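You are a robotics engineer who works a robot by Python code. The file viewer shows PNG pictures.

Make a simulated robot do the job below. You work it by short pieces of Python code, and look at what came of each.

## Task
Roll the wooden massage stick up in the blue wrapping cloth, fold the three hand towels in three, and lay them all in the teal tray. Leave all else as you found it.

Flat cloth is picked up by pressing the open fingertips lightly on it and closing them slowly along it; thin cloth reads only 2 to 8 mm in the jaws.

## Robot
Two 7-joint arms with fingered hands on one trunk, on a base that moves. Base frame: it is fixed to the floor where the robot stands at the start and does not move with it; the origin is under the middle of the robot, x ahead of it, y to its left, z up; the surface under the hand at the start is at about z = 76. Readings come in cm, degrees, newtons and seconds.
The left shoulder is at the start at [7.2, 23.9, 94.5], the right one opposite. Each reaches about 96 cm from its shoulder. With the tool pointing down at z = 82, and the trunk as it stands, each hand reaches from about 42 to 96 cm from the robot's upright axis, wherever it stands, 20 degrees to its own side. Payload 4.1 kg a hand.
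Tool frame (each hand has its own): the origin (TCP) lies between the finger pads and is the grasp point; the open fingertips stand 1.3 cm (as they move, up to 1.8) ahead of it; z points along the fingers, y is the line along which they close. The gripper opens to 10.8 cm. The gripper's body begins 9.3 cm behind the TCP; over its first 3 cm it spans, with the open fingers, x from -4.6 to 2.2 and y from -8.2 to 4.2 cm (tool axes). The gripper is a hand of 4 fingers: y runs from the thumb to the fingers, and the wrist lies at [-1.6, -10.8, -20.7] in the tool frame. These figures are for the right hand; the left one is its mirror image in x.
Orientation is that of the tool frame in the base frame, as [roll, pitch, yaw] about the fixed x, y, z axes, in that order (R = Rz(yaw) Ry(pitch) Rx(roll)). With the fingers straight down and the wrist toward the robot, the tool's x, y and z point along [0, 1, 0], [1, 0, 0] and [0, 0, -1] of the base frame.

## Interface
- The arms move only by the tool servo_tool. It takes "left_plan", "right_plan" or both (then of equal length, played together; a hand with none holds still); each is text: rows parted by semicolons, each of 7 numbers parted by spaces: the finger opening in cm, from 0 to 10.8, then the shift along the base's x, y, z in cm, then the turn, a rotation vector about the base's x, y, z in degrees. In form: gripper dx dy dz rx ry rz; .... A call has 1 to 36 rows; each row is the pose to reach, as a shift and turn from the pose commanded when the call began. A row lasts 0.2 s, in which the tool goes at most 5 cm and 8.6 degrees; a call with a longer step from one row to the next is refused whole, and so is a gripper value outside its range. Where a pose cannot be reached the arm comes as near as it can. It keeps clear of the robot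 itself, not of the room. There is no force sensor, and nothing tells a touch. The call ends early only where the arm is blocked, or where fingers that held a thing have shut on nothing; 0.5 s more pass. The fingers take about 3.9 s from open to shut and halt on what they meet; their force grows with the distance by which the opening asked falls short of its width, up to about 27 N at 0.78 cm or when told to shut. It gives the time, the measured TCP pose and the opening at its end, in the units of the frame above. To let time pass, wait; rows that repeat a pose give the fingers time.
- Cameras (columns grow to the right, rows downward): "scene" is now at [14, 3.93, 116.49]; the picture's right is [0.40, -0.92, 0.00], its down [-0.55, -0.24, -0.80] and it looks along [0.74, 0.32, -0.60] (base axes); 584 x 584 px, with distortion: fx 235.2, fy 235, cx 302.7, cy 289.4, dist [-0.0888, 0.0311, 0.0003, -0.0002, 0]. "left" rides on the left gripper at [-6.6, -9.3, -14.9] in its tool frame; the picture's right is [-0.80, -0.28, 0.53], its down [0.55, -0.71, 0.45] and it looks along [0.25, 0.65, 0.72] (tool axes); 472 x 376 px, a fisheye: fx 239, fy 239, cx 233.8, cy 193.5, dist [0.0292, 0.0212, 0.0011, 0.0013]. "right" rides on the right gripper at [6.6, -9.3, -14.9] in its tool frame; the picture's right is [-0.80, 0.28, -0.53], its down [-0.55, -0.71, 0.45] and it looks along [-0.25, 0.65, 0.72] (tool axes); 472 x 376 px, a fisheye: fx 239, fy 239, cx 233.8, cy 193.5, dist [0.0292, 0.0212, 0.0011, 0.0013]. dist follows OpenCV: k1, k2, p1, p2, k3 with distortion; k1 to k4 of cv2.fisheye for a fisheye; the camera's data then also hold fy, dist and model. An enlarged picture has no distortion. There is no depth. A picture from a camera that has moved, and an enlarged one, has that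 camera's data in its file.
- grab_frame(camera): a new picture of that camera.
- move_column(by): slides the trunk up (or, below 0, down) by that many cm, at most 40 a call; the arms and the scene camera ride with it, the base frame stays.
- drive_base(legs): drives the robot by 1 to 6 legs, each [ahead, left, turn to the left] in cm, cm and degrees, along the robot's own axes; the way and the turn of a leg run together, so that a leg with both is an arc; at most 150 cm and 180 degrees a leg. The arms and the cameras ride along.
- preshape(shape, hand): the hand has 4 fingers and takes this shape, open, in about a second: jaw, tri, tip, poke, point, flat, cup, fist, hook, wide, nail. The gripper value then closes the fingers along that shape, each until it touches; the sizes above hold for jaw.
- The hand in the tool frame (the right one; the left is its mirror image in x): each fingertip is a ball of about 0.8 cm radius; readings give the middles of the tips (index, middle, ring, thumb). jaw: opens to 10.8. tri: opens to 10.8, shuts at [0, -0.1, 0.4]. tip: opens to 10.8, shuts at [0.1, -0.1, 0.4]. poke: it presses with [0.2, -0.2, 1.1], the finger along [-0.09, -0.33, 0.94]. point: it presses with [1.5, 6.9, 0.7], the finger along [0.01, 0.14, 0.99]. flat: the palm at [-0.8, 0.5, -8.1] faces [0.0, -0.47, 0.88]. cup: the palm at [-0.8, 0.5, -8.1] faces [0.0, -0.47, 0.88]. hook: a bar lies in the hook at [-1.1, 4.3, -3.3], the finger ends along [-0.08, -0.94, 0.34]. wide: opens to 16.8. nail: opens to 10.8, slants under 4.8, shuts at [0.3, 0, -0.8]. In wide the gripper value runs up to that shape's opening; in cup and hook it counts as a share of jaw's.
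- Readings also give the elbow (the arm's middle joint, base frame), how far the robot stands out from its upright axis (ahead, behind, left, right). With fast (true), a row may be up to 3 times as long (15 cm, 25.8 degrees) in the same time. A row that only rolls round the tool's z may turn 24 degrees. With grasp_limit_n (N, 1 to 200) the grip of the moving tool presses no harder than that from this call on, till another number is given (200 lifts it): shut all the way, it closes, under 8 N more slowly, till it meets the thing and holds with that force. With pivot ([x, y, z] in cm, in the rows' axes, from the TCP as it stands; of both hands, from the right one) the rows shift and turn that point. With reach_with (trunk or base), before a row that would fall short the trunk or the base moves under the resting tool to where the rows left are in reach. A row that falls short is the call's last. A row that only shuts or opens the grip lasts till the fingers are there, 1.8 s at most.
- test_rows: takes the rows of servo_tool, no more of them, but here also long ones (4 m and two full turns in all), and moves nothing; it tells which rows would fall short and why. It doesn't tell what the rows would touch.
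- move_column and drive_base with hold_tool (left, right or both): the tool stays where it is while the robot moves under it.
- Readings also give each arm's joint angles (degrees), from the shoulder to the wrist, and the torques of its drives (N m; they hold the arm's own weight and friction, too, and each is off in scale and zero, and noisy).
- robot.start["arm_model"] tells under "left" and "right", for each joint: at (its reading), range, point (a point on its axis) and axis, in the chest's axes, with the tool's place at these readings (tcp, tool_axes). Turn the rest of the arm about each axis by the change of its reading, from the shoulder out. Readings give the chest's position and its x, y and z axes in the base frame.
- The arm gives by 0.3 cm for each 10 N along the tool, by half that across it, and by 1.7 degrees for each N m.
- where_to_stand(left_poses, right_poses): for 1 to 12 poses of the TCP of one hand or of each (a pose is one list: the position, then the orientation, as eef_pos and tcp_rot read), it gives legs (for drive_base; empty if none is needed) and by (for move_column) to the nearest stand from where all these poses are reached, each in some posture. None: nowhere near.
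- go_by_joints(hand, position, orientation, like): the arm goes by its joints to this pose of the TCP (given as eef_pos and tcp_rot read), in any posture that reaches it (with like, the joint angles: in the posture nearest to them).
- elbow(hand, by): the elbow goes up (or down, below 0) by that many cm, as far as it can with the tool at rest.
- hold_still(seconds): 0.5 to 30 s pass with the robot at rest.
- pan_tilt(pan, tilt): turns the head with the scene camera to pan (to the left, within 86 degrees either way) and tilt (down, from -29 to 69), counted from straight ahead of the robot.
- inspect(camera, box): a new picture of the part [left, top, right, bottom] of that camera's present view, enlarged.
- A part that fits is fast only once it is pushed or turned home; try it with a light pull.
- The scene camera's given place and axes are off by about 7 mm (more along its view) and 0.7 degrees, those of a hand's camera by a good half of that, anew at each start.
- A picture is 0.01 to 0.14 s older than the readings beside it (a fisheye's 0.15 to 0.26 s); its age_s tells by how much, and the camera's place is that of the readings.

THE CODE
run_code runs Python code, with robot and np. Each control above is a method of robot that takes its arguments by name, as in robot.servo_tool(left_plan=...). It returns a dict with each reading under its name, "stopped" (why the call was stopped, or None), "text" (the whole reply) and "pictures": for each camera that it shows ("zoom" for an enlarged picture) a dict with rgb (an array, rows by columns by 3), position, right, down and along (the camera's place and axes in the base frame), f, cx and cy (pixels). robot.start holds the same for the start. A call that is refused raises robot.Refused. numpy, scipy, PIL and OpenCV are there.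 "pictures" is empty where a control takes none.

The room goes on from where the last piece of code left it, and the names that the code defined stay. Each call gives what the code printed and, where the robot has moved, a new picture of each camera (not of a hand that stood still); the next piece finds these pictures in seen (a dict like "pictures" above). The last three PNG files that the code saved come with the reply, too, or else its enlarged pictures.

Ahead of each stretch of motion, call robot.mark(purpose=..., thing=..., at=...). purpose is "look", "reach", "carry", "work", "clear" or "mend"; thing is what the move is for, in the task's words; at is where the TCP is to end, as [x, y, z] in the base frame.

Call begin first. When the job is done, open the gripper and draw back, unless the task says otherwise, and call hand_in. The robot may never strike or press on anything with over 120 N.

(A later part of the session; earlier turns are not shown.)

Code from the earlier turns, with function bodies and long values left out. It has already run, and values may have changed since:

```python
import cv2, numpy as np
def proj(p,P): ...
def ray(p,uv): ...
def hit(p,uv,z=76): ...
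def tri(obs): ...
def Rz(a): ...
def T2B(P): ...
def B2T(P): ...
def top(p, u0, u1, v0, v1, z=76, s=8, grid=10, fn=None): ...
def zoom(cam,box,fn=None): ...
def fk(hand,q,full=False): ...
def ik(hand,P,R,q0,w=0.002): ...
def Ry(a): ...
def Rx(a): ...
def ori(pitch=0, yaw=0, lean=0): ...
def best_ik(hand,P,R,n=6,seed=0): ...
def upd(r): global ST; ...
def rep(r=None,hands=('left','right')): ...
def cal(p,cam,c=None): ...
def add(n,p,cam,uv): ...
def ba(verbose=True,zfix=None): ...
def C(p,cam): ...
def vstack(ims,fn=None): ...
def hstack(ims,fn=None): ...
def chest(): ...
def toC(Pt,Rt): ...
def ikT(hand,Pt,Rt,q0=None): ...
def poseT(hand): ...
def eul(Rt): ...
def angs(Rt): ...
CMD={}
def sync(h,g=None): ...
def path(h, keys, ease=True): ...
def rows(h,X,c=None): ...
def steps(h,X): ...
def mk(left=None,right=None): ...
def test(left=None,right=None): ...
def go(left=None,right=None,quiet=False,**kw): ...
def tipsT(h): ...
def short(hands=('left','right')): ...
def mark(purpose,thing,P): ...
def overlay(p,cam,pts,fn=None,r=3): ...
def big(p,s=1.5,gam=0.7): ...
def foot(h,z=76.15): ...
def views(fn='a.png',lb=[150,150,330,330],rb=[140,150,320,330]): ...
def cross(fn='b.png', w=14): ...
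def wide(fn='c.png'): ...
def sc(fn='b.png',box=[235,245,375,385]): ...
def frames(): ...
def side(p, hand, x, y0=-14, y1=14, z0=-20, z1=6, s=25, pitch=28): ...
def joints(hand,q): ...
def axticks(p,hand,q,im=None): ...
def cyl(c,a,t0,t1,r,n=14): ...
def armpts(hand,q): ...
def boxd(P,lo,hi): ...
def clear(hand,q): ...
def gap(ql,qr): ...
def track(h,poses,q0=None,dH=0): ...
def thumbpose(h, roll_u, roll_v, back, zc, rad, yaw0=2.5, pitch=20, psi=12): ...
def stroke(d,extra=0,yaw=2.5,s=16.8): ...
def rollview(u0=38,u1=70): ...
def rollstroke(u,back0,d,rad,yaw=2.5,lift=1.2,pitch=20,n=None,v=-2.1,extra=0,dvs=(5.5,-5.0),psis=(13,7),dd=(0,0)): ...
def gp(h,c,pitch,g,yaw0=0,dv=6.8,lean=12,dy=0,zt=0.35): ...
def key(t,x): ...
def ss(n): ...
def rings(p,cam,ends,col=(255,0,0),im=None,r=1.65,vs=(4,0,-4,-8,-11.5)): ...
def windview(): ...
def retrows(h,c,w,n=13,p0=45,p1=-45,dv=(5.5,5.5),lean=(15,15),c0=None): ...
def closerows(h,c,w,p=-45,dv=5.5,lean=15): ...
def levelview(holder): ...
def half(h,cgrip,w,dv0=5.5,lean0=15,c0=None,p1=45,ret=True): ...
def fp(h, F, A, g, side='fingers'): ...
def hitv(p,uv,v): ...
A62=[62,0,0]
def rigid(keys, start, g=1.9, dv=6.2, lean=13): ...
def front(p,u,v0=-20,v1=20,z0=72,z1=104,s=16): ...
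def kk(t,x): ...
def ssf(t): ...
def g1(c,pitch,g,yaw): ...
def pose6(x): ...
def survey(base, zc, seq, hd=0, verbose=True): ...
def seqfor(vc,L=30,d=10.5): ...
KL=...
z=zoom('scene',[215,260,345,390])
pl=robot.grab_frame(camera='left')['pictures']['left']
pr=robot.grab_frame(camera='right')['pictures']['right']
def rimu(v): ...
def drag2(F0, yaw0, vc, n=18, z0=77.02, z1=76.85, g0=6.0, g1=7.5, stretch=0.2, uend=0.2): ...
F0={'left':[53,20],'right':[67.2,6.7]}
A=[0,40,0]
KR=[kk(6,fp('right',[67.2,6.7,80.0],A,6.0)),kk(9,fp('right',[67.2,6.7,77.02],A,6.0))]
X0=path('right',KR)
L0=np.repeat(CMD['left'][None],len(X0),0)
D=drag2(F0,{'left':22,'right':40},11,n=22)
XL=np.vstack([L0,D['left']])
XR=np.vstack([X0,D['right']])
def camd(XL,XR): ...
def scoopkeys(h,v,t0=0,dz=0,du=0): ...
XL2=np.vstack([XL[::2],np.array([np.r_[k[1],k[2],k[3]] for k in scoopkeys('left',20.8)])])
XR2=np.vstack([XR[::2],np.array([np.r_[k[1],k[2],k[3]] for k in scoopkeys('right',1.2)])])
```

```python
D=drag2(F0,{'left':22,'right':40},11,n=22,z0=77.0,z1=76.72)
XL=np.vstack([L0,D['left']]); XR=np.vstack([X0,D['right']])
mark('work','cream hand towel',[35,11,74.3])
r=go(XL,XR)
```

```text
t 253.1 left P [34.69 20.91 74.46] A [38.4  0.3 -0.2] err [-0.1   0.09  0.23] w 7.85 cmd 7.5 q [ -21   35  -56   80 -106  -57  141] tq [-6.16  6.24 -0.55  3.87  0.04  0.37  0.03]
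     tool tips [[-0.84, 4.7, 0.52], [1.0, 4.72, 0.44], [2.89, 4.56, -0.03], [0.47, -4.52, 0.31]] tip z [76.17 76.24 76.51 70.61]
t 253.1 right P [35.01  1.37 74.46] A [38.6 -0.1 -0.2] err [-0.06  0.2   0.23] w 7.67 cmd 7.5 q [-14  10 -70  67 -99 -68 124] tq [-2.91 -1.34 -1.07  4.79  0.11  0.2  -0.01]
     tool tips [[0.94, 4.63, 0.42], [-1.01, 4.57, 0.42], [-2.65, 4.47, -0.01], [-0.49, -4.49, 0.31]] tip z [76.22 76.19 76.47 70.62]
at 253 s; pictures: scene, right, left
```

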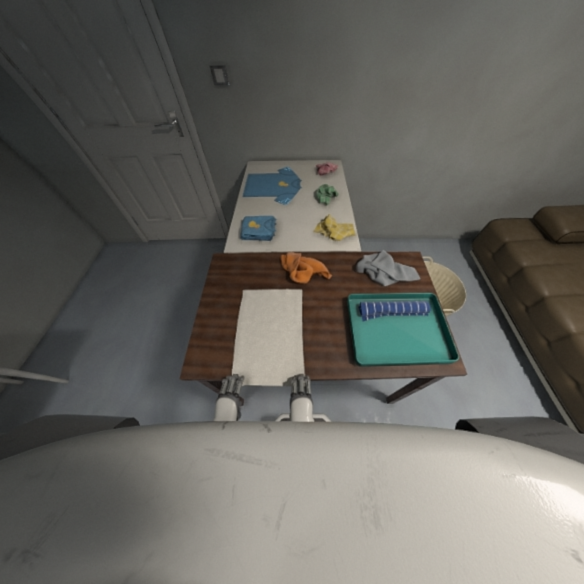

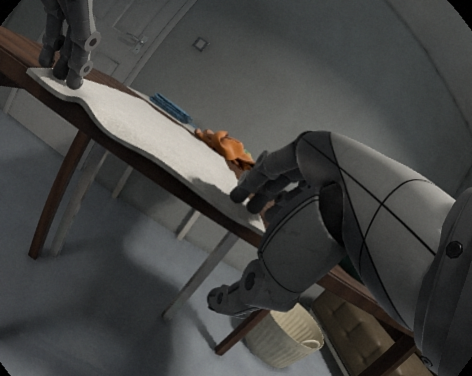

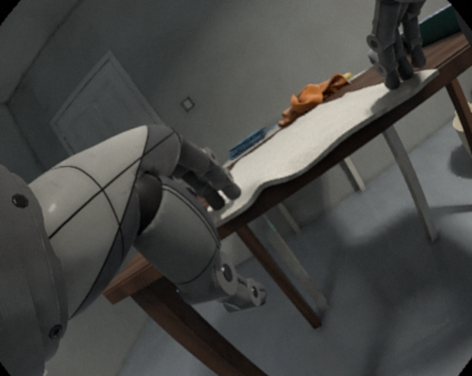

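```python
def look(box=[215,265,355,405],win=(30,86,-14,38),s=17):
    global z,pl,pr
    z=zoom('scene',box)
    pl=robot.grab_frame(camera='left')['pictures']['left']; pr=robot.grab_frame(camera='right')['pictures']['right']
    hstack([big(pl),big(pr)],'b.png')
    top(C(z,'scene'),*win,z=76.4,s=s,grid=5,fn='c.png')
look()
```

```text
at 254 s; pictures: b.png, c.png
```

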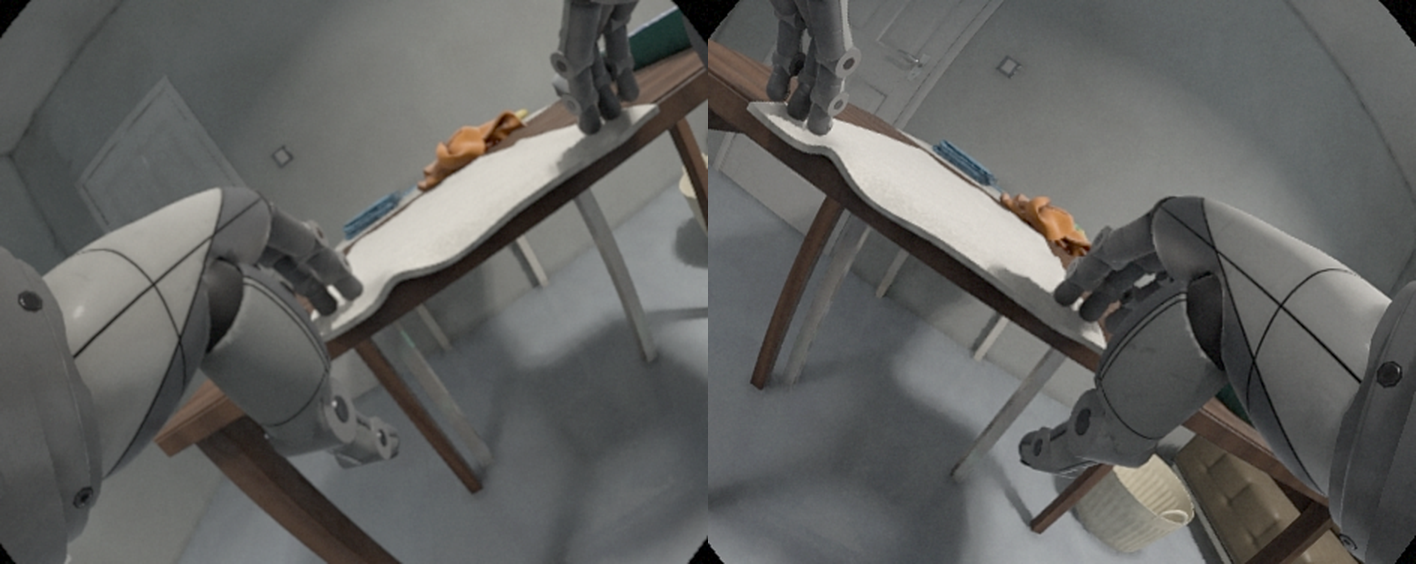

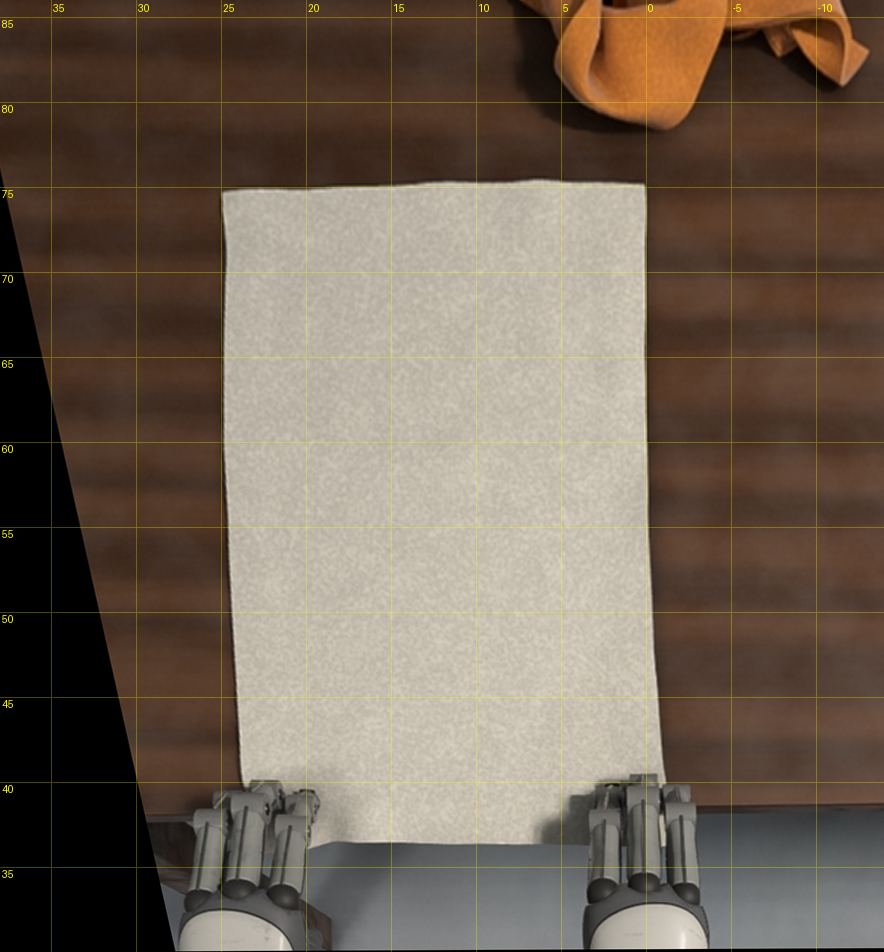

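```python
def scoop2(h,v,extra=0.55):
    ue=rimu(v)
    return [kk(2,fp(h,[ue+0.2-extra,v,76.7],[42,0,0],7.3)),kk(4,fp(h,[ue+0.1,v,77.6],[52,0,0],6.4)),kk(7,fp(h,[ue+0.7,v,77.7],A62,5.0)),kk(10,fp(h,[ue-1.05,v,73.3],A62,3.5,'thumb')),
          kk(13,fp(h,[ue-1.15,v,75.0],A62,2.0,'thumb')),kk(18,fp(h,[ue-1.3,v,75.7],A62,0,'thumb'))]
K={'left':scoop2('left',20.8),'right':scoop2('right',1.2)}
X=path('left',K['left'])
for x in X: R=ori(*x[3:6]); print((x[:3]+R@[0,x[6]/2+.8,.39]).round(1),(x[:3]+R@[0,-x[6]/2-.8,.28]).round(1))
mark('reach','cream hand towel',[37.5,11,76.5])
r=go(K['left'],K['right'],grasp_limit_n=10)
```

```text
[38.3 20.8 76.6] [31.3 20.8 71. ]
[38.1 20.8 76.7] [31.4 20.8 70.8]
[38.2 20.8 77.1] [32.3 20.8 71. ]
[38.5 20.8 77.6] [33.5 20.8 71.4]
[38.7 20.8 77.7] [34.4 20.8 71.5]
[38.9 20.8 77.7] [35.3 20.8 71.7]
[39.1 20.8 77.7] [35.9 20.8 71.9]
[39.5 20.8 77.7] [36.5 20.8 72.3]
[39.8 20.8 77.7] [37.1 20.8 72.8]
[39.9 20.8 77.8] [37.4 20.8 73.3]
[39.7 20.8 77.9] [37.4 20.8 73.9]
[39.3 20.8 78.1] [37.3 20.8 74.6]
[39.1 20.8 78.1] [37.3 20.8 75. ]
[38.8 20.8 77.9] [37.2 20.8 75.2]
[38.6 20.8 77.7] [37.2 20.8 75.3]
[38.3 20.8 77.5] [37.1 20.8 75.4]
[38.1 20.8 77.3] [37.1 20.8 75.6]
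[38.  20.8 77.1] [37.1 20.8 75.7]
t 258.4 left P [37.09 20.77 76.75] A [62.2 -0.3 -0.2] err [-0.15 -0.03  0.21] w 0.0 cmd 0.0 q [ -14   28  -58   62 -121  -81  156] tq [-3.98  5.91  0.6   2.48  0.65  0.25 -0.05]
     tool tips [[-1.05, 0.52, 0.53], [1.04, 0.66, 0.68], [2.8, 0.15, 0.09], [0.05, -1.11, 0.47]] tip z [76.17 76.21 76.03 74.75]
t 258.4 right P [37.43  1.34 76.75] A [62.4 -0.   0.1] err [-0.1   0.14  0.21] w 0.0 cmd 0.0 q [  -6    4  -72   46 -114  -88  142] tq [-0.79 -3.53  0.62  3.72  0.22  0.02 -0.01]
     tool tips [[0.95, 0.54, 0.48], [-0.87, 0.69, 0.63], [-2.78, -0.09, 0.06], [0.17, -1.03, 0.44]] tip z [76.21 76.27 75.84 74.83]
at 258 s; pictures: scene, right, left
```

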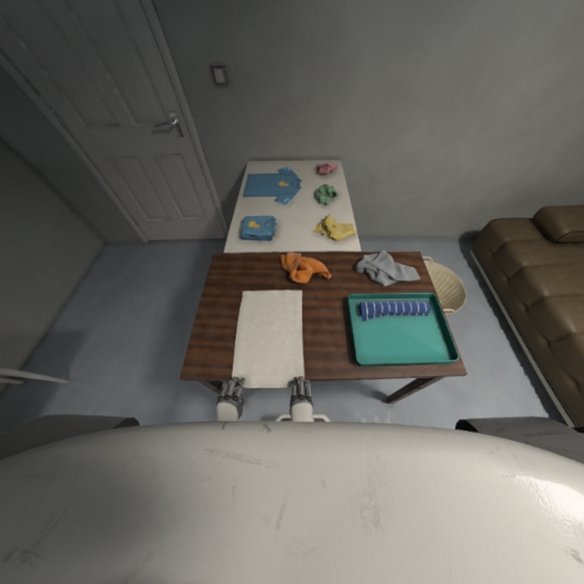

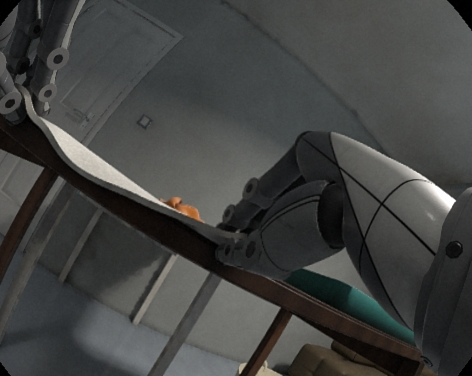

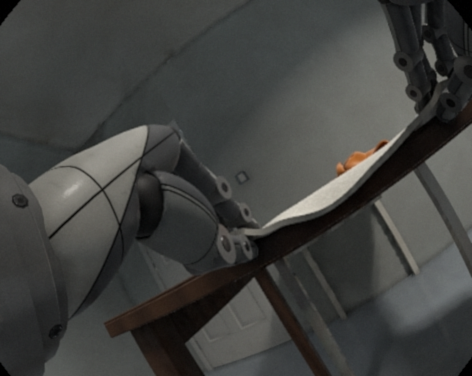

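```python
look(); views('a.png')
```

```text
at 258 s; pictures: b.png, c.png, a.png
```

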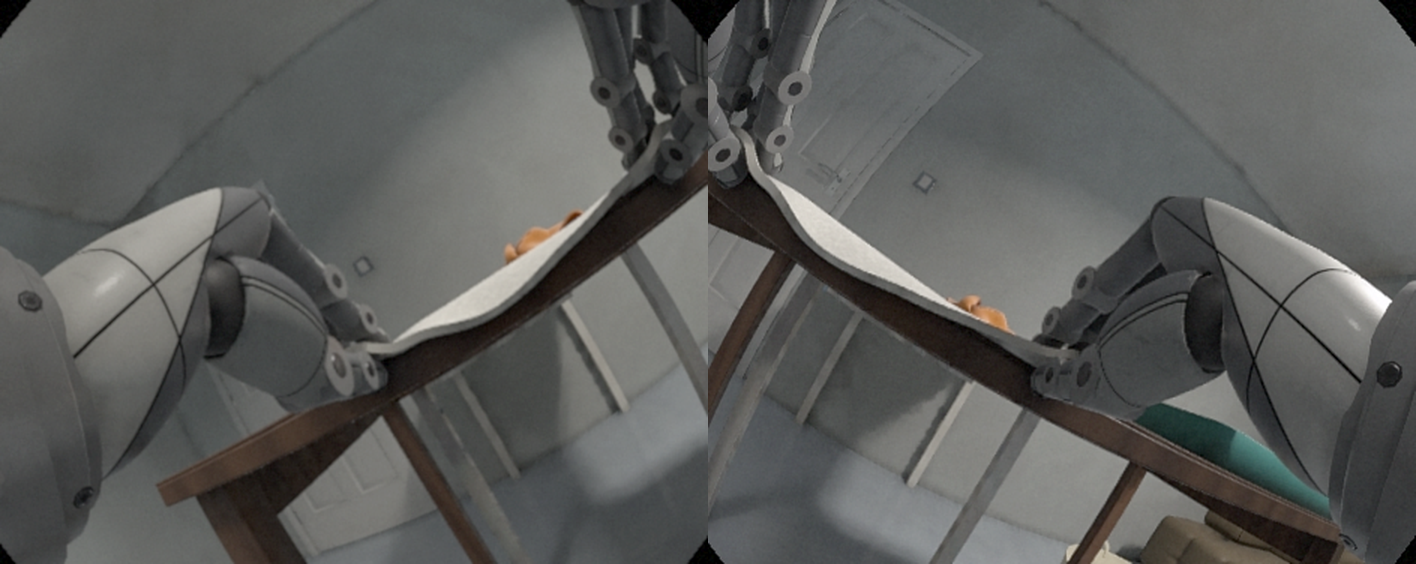

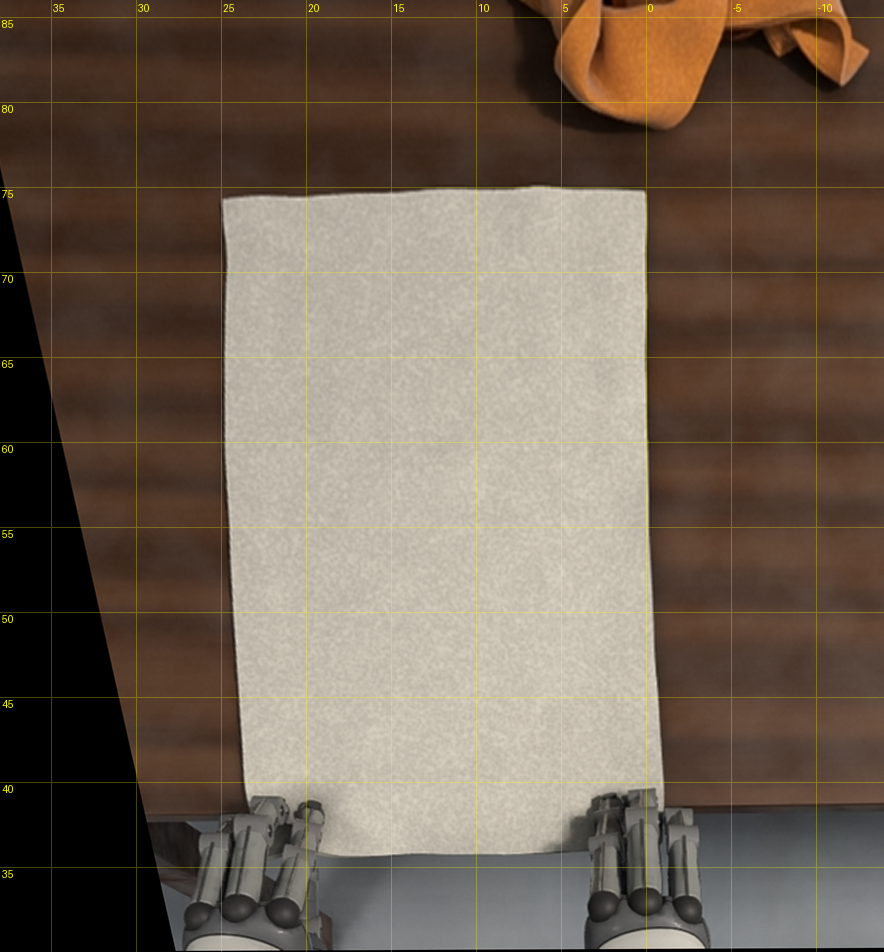

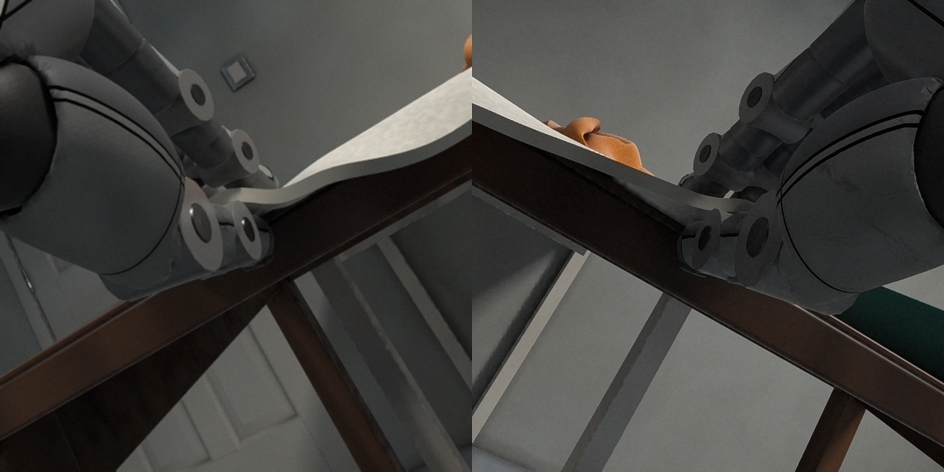

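```python
K={}
for h in ('left','right'):
    c=CMD[h]
    K[h]=[(3,[c[0]-0.2,c[1],79.5],[58,0,0],0),(7,[c[0]+0.2,c[1]+0.2,86.5],[45,0,0],0),(12,[c[0]+1.6,c[1]+0.5,92.8],[27,0,0],0)]
test(K['left'],K['right'])
mark('work','cream hand towel',[50,11.5,79])
r=go(K['left'],K['right'])
```

```text
rows 12 {'left': (np.float64(1.93), np.float64(4.37)), 'right': (np.float64(1.93), np.float64(4.37))}
every row is in reach
left fingertips at the last pose, as now bent (base frame): [[30.0, 32.7, 92.6], [29.5, 34.7, 92.5], [28.1, 36.1, 92.7], [28.2, 33.2, 91.9]]
right fingertips at the last pose, as now bent (base frame): [[36.5, 16.3, 92.6], [37.2, 14.7, 92.6], [37.1, 12.6, 92.8], [35.4, 15.1, 92.0]]
t 262.0 left P [38.78 21.28 92.77] A [27.  -0.1  0. ] err [-0.06 -0.02 -0.03] w 0.0 cmd 0.0 q [-28  43 -50 126 -65 -51  88] tq [-2.94  5.96  1.44  9.3  -1.43  0.22  0.04]
     tool tips [[-0.92, 0.47, 0.51], [0.97, 0.39, 0.45], [2.76, 0.03, 0.12], [0.0, -1.21, 0.52]] tip z [91.73 91.75 91.88 90.96]
t 262.0 right P [39.19  1.72 92.79] A [27.2  0.2 -0.2] err [ 0.07  0.02 -0.01] w 0.0 cmd 0.0 q [-21  10 -66 111 -73 -63  72] tq [-0.1  -4.1  -1.33  9.44 -1.44  0.49  0.15]
     tool tips [[0.9, 0.41, 0.45], [-0.98, 0.71, 0.63], [-2.78, -0.09, 0.06], [0.06, -1.07, 0.38]] tip z [91.77 91.76 91.91 91.16]
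at 262 s; pictures: scene, right, left
```

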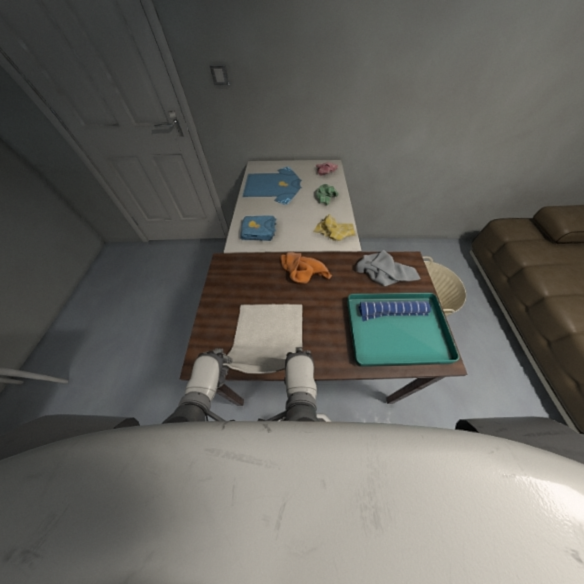

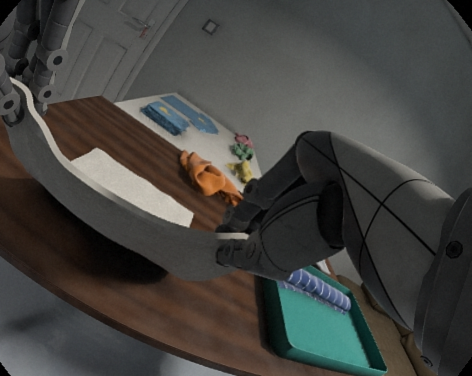

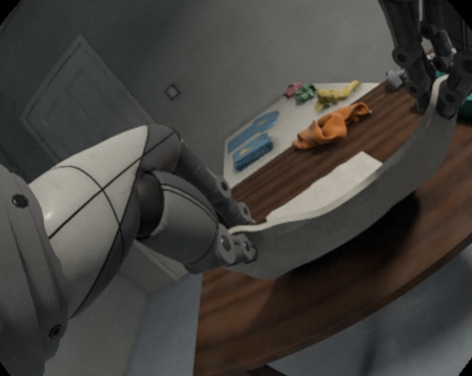

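```python
look()
```

```text
at 262 s; pictures: b.png, c.png
```

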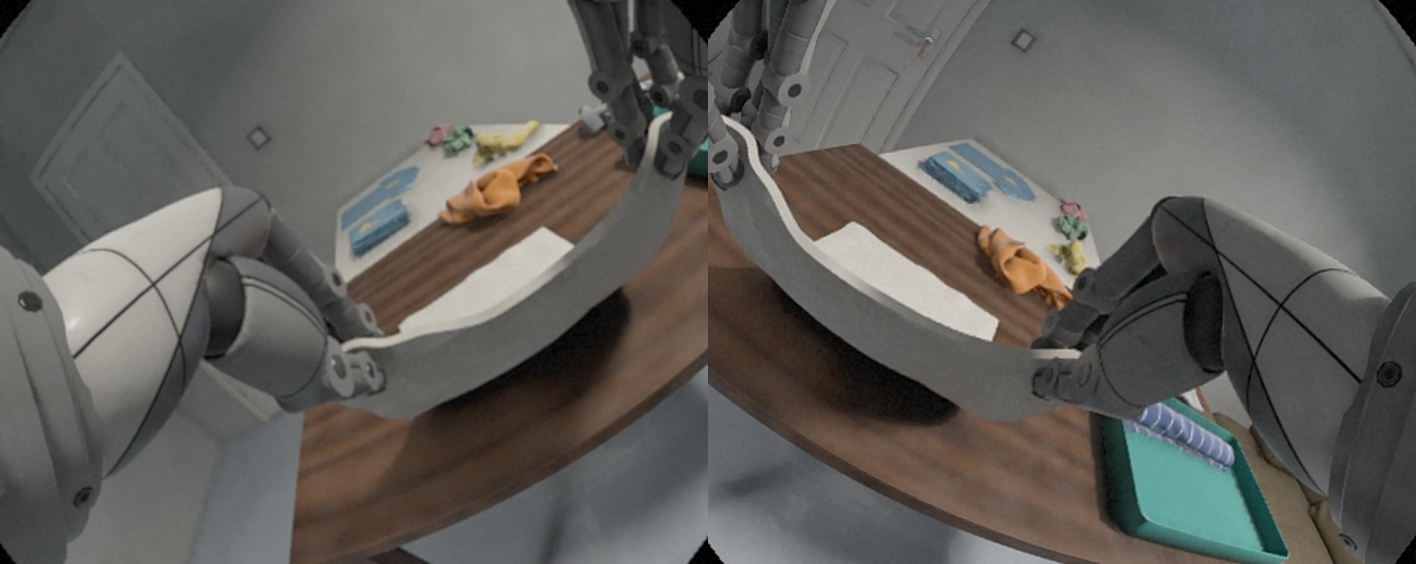

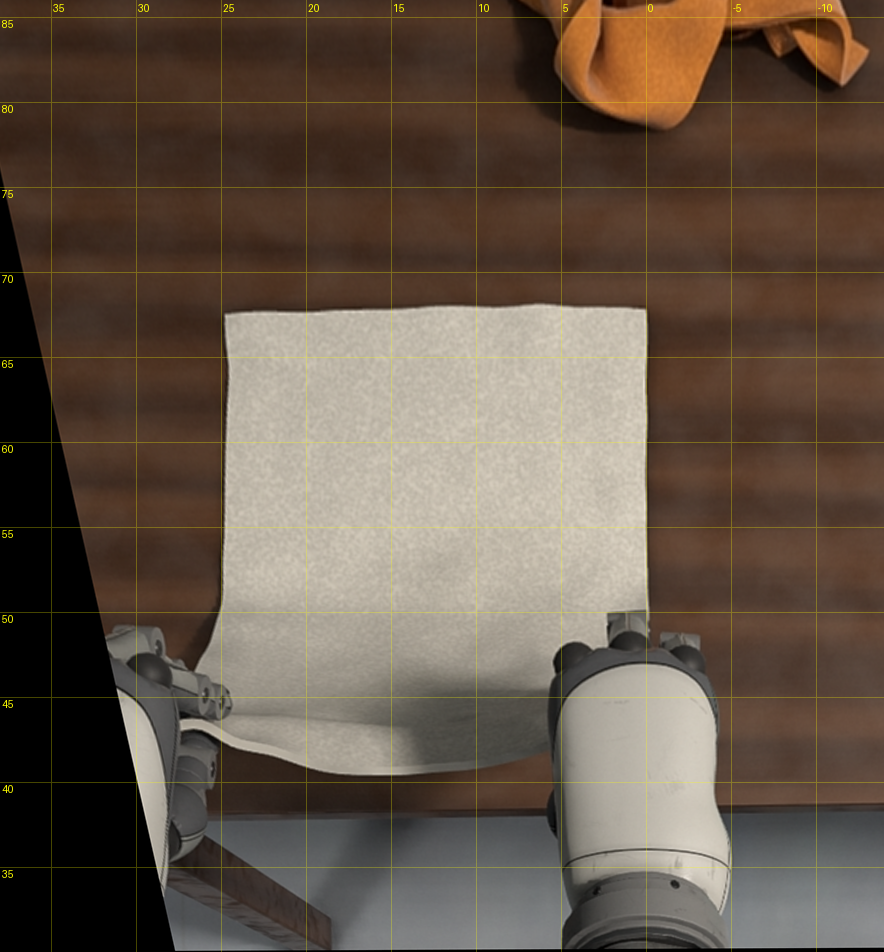

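```python
for h,v,du in (('left',22.0,-0.15),('right',2.05,0.15)):
    c=CMD[h]
    K[h]=[(4,[42.0+du,(c[1]+v)/2,88.6],[8,0,0],0),(8,[46.8+du,v,83.8],[-15,0,0],0),(13,[51.1+du,v,78.6],[-33,0,0],0)]
test(K['left'],K['right'])
r=go(K['left'],K['right'])
```

```text
rows 13 {'left': (np.float64(1.79), np.float64(6.19)), 'right': (np.float64(1.79), np.float64(6.19))}
every row is in reach
left fingertips at the last pose, as now bent (base frame): [[40.6, 37.5, 77.9], [39.8, 39.3, 78.0], [39.1, 40.9, 78.5], [39.0, 37.9, 78.9]]
right fingertips at the last pose, as now bent (base frame): [[47.1, 20.6, 78.0], [47.9, 18.9, 77.7], [48.3, 17.1, 78.6], [46.2, 19.4, 78.9]]
t 266.2 left P [50.95 21.98 78.54] A [-32.9  -0.   -0.3] err [-0.   -0.02 -0.06] w 0.0 cmd 0.0 q [ 16  37 -51 103  32 -80  53] tq [12.45  7.14  5.19  6.81 -1.27  0.19 -0.01]
     tool tips [[-0.91, 0.41, 0.52], [0.99, 0.27, 0.49], [2.76, 0.03, 0.12], [0.03, -1.18, 0.41]] tip z [77.09 77.18 77.61 78.04]
t 266.2 right P [51.24  2.09 78.58] A [-32.7   0.1  -0.3] err [-0.01  0.04 -0.02] w 0.0 cmd 0.0 q [ 21   6 -54  86  16 -90  59] tq [13.7  -3.43  3.69  7.92 -0.96  0.01  0.04]
     tool tips [[0.9, 0.41, 0.45], [-1.02, 0.63, 0.53], [-2.78, -0.09, 0.06], [0.03, -1.09, 0.33]] tip z [77.18 77.   77.79 78.09]
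at 266 s; pictures: scene, right, left
```

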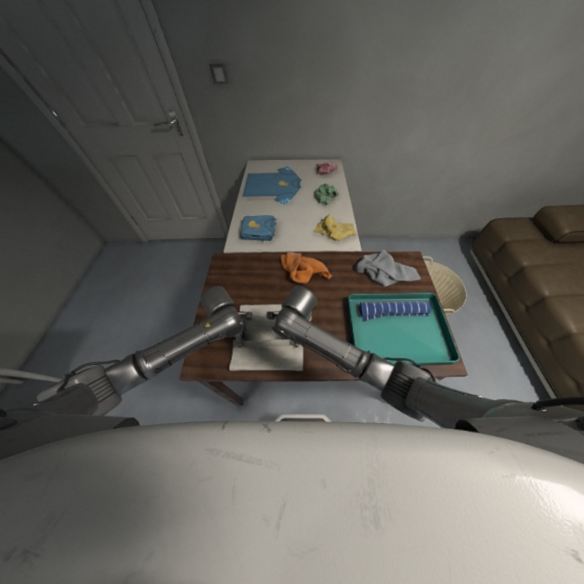

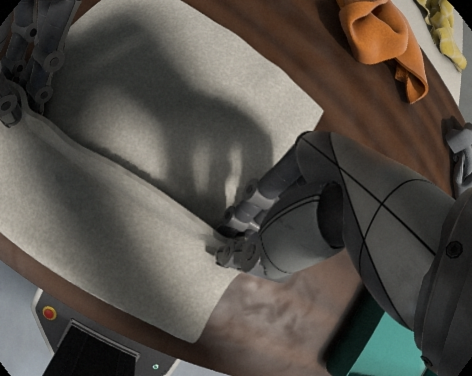

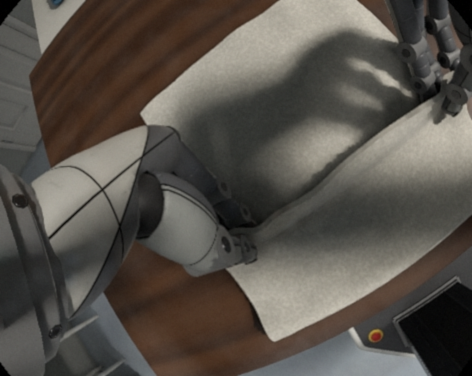

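```python
look(box=[220,290,330,400],win=(34,74,-8,32),s=22)
```

```text
at 266 s; pictures: b.png, c.png
```

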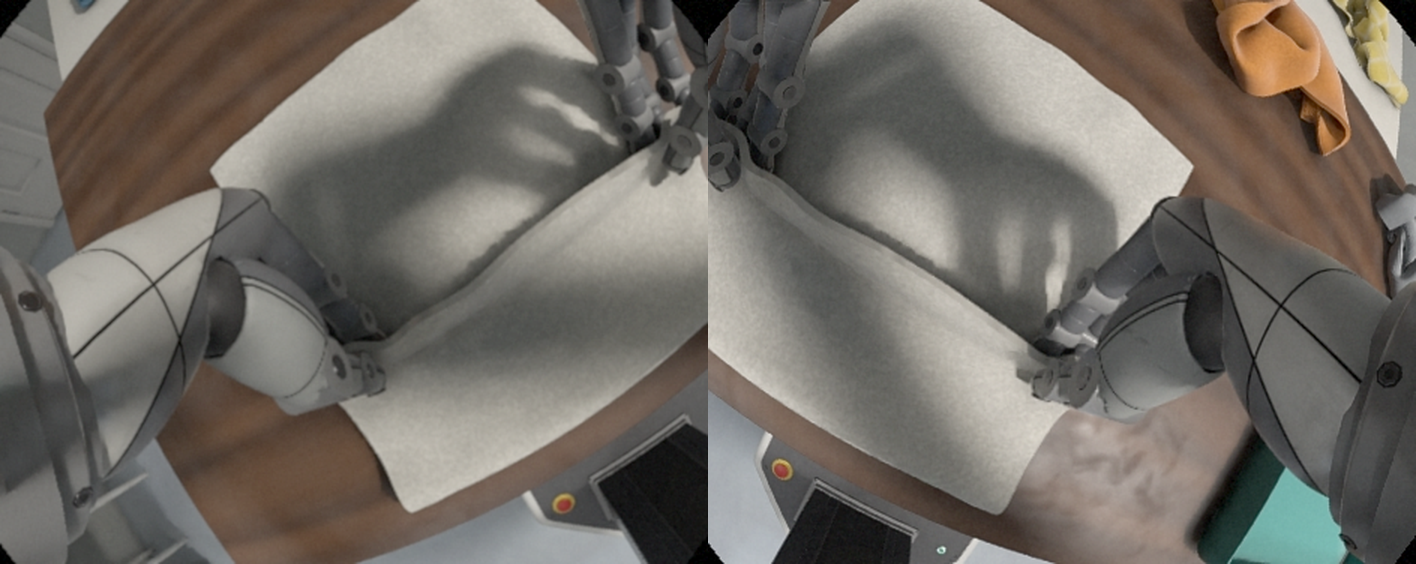

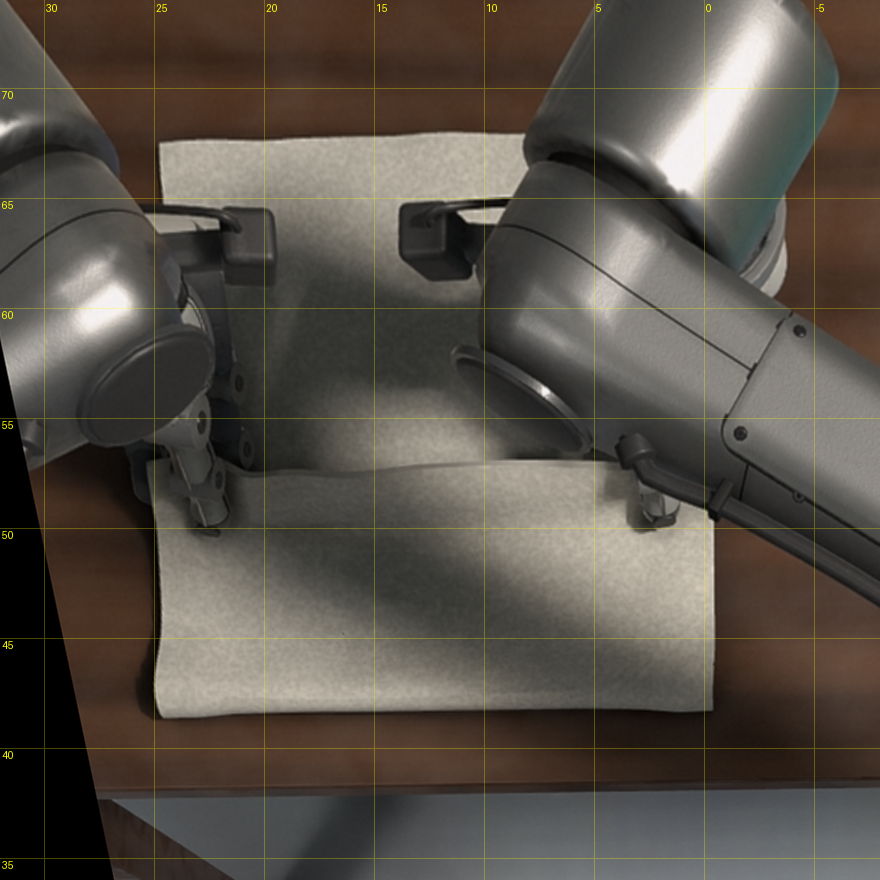

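```python
for h,v,ue in (('left',22.2,67.6),('right',2.5,67.9)):
    c=CMD[h].copy()
    hv=fp(h,[ue+1.2,v,79.6],[-1.5,0,0],4.4)
    K[h]=[(1,c[:3]+[0.1,0,-0.1],None,1.3),(3,c[:3]+[0.7,0,-0.1],None,2.4),(6,c[:3]+[3.8,0,0.4],[-28,0,0],4.0),(10,[60.5,v,81.3],[-13,0,0],4.4),kk(15,hv)]
test(K['left'],K['right'])
mark('reach','cream hand towel',[66,12.3,77.3])
r=go(K['left'],K['right'])
```

```text
rows 15 {'left': (np.float64(1.71), np.float64(4.27)), 'right': (np.float64(1.62), np.float64(4.27))}
every row is in reach
left fingertips at the last pose, as now bent (base frame): [[54.6, 42.9, 79.5], [53.9, 44.7, 79.6], [53.0, 46.3, 80.0], [52.8, 43.2, 79.7]]
right fingertips at the last pose, as now bent (base frame): [[61.2, 26.3, 79.6], [62.0, 24.6, 79.6], [62.1, 22.7, 80.1], [60.1, 24.9, 79.7]]
t 269.8 left P [65.78 22.24 80.03] A [-1.9 -0.2 -0.2] err [-0.03  0.04 -0.04] w 4.27 cmd 4.4 q [ 17  33 -49  92   5 -56  58] tq [14.36  5.55  5.37  6.94 -1.61  0.55  0.04]
     tool tips [[-0.92, 2.89, 0.44], [1.0, 3.01, 0.44], [2.81, 3.03, 0.0], [0.14, -3.09, 0.34]] tip z [78.7  78.69 79.12 78.99]
t 269.8 right P [66.13  2.59 80.07] A [-1.4 -0.2 -0.2] err [0.02 0.09 0.  ] w 4.36 cmd 4.4 q [ 27   6 -59  75  -8 -67  69] tq [15.56 -2.8   4.77  8.85 -1.49  0.45  0.06]
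     tool tips [[0.88, 3.03, 0.39], [-0.94, 3.05, 0.43], [-2.78, 2.98, 0.02], [-0.22, -3.02, 0.28]] tip z [78.8  78.77 79.19 79.06]
at 270 s; pictures: scene, right, left
```

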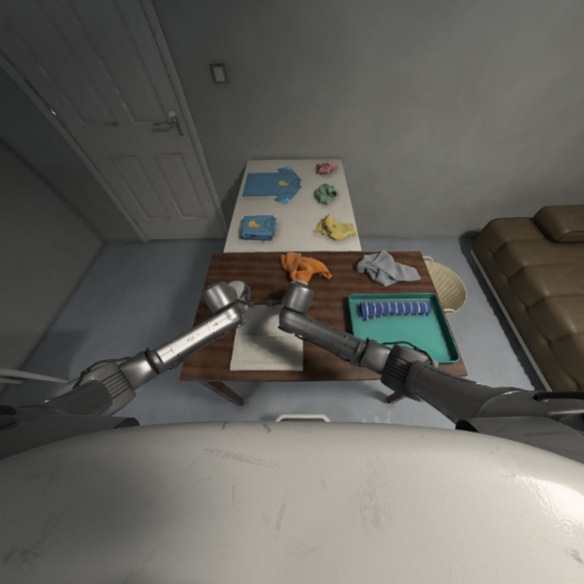

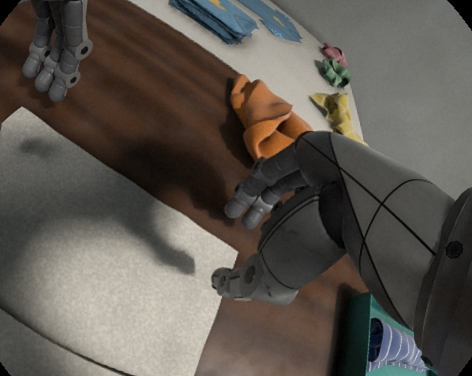

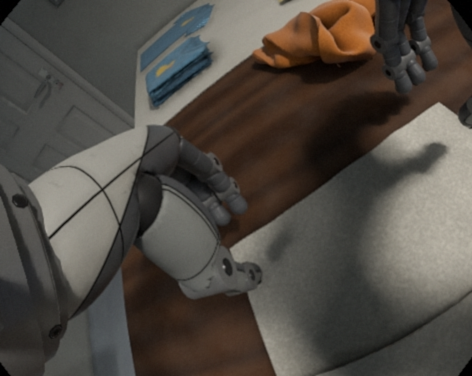

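```python
look(box=[220,290,330,400],win=(34,74,-8,32),s=22)
hstack([top(C(pl,'left'),48,74,6,28,z=76.4,s=26,grid=2),top(C(pr,'right'),48,74,-4,18,z=76.4,s=26,grid=2)],'a.png')
```

```text
at 270 s; pictures: b.png, c.png, a.png
```

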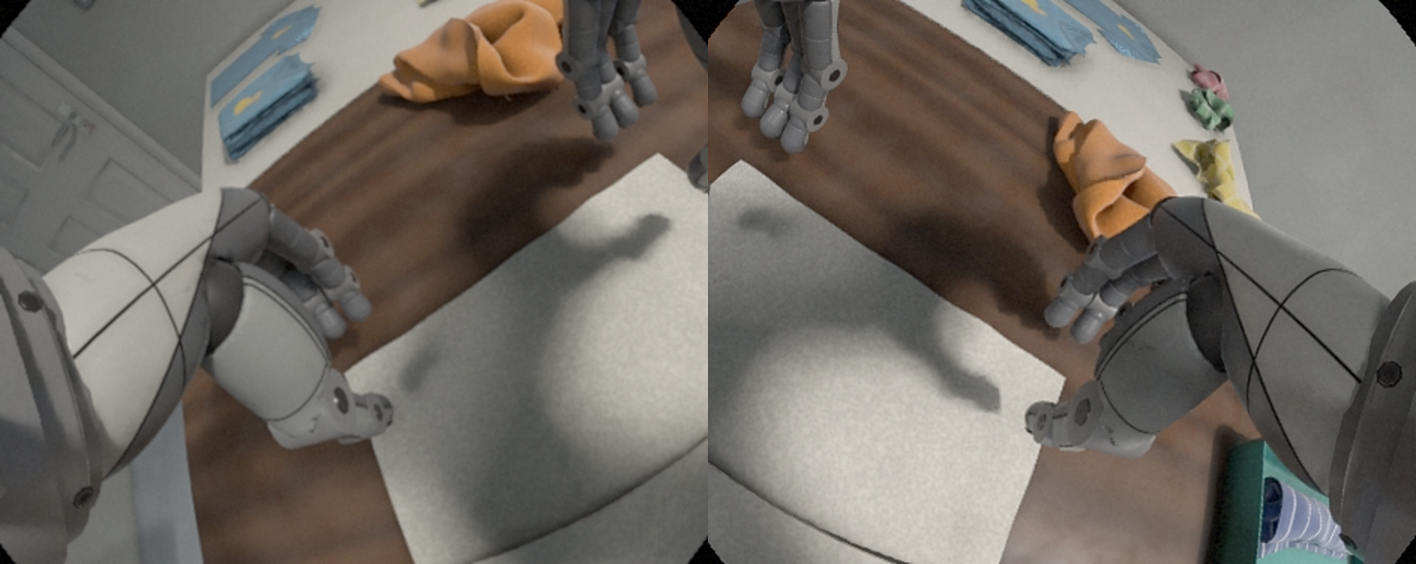

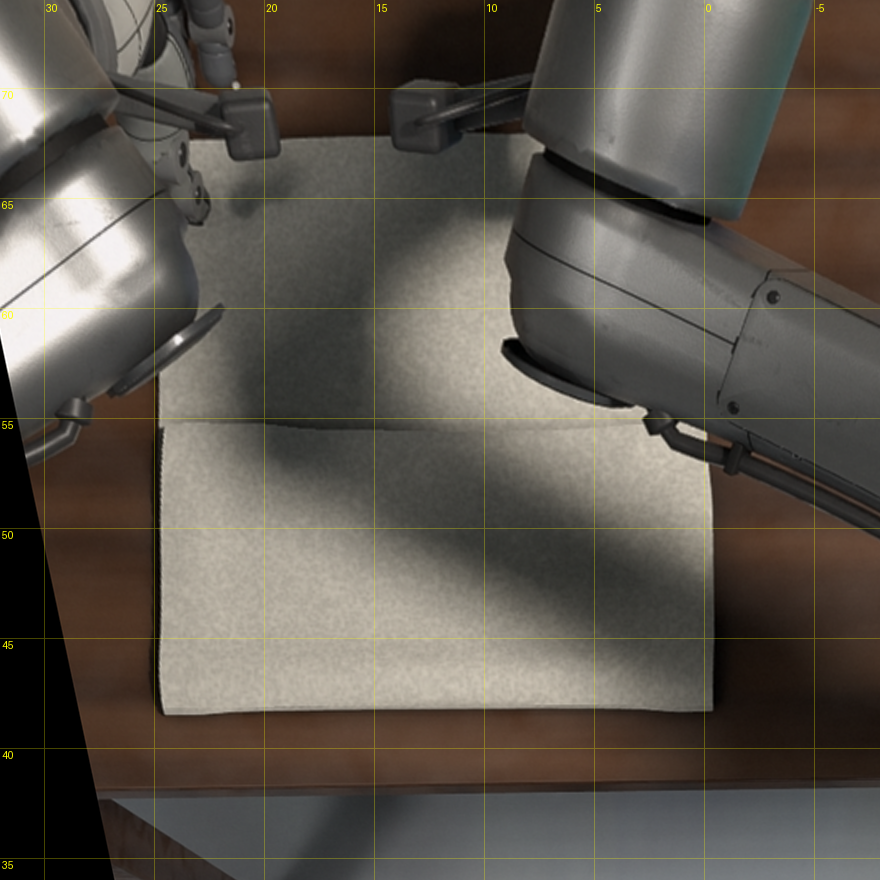

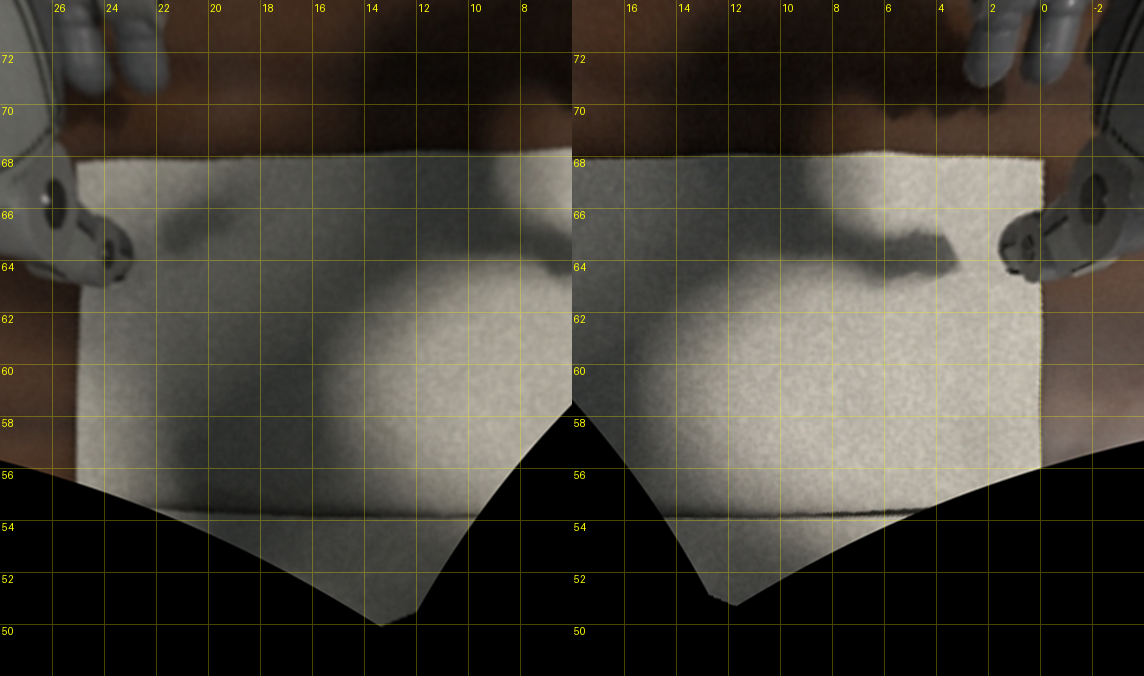

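```python
def edgepinch(h,T,yaw=0,g=4.4,zt=76.94,pitch=-1.5,n0=3,n=11):
    # T: where the thumb tip presses; the fingers travel toward it
    A=[pitch,yaw,0]
    return [kk(n0,fp(h,[T[0],T[1],zt+0.35],A,g,'thumb')),kk(n0+2,fp(h,[T[0],T[1],zt+0.05],A,g,'thumb')),kk(n0+2+n,fp(h,[T[0],T[1],zt-0.03],[pitch*0.6,yaw,0],0,'thumb'))]
K={'left':edgepinch('left',[62.85,22.3]),'right':edgepinch('right',[63.0,2.5])}
print(path('left',K['left']).round(2))
mark('reach','cream hand towel',[63.7,12.3,77.2])
r=go(K['left'],K['right'],grasp_limit_n=10)
```

```text
[[65.83 22.23 79.28 -1.5   0.    0.    4.4 ]
 [65.85 22.28 78.18 -1.5   0.    0.    4.4 ]
 [65.86 22.3  77.49 -1.5   0.    0.    4.4 ]
 [65.86 22.3  77.28 -1.5   0.    0.    4.4 ]
 [65.86 22.3  77.19 -1.5   0.    0.    4.4 ]
 [65.81 22.3  77.19 -1.49  0.    0.    4.  ]
 [65.7  22.3  77.19 -1.46  0.    0.    3.6 ]
 [65.52 22.3  77.18 -1.41  0.    0.    3.2 ]
 [65.3  22.3  77.18 -1.35  0.    0.    2.8 ]
 [65.04 22.3  77.18 -1.28  0.    0.    2.4 ]
 [64.77 22.3  77.18 -1.2   0.    0.    2.  ]
 [64.5  22.3  77.18 -1.13  0.    0.    1.6 ]
 [64.23 22.3  77.18 -1.06  0.    0.    1.2 ]
 [63.99 22.3  77.18 -0.99  0.    0.    0.8 ]
 [63.8  22.3  77.18 -0.94  0.    0.    0.4 ]
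 [63.65 22.3  77.18 -0.9   0.    0.    0.  ]]
t 274.0 left P [63.73 22.26 77.38] A [-0.7 -0.2  0.1] err [ 0.08 -0.04  0.2 ] w 1.69 cmd 0.0 q [ 13  32 -49  90   0 -52  60] tq [10.33  5.56  3.27  5.47 -0.46  0.31 -0.03]
     tool tips [[-0.8, 1.32, 0.28], [1.05, 1.65, 0.31], [2.77, 1.19, -0.02], [-0.27, -0.68, 0.03]] tip z [76.28 76.25 76.59 76.56]
t 274.0 right P [63.82  2.59 77.31] A [-0.8 -0.2 -0.2] err [0.02 0.09 0.13] w 1.32 cmd 0.0 q [ 24   6 -61  73 -11 -64  72] tq [14.13 -2.84  4.06  7.09 -0.73  0.19 -0.04]
     tool tips [[0.82, 1.01, 0.24], [-1.05, 1.36, 0.33], [-2.89, 1.02, 0.03], [0.18, -0.51, -0.04]] tip z [76.25 76.16 76.48 76.56]
at 274 s; pictures: scene, right, left
```

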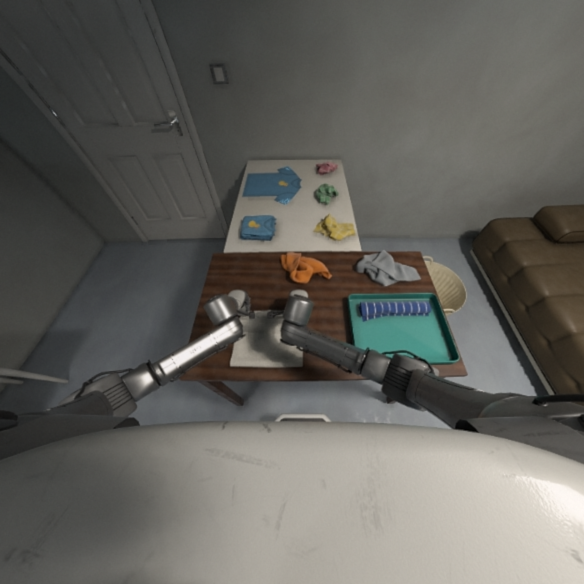

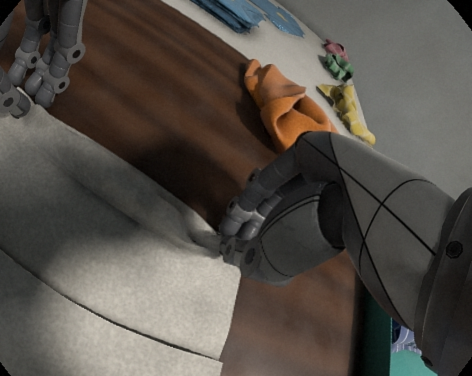

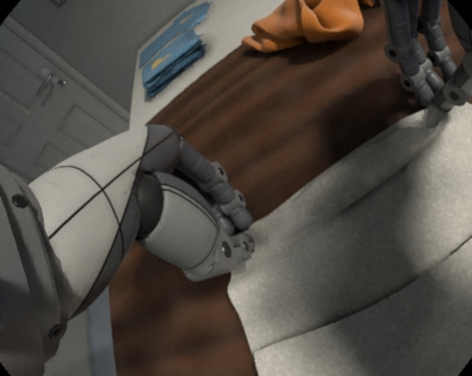

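```python
look(box=[220,290,330,400],win=(34,74,-8,32),s=22); views('a.png')
```

```text
at 274 s; pictures: b.png, c.png, a.png
```

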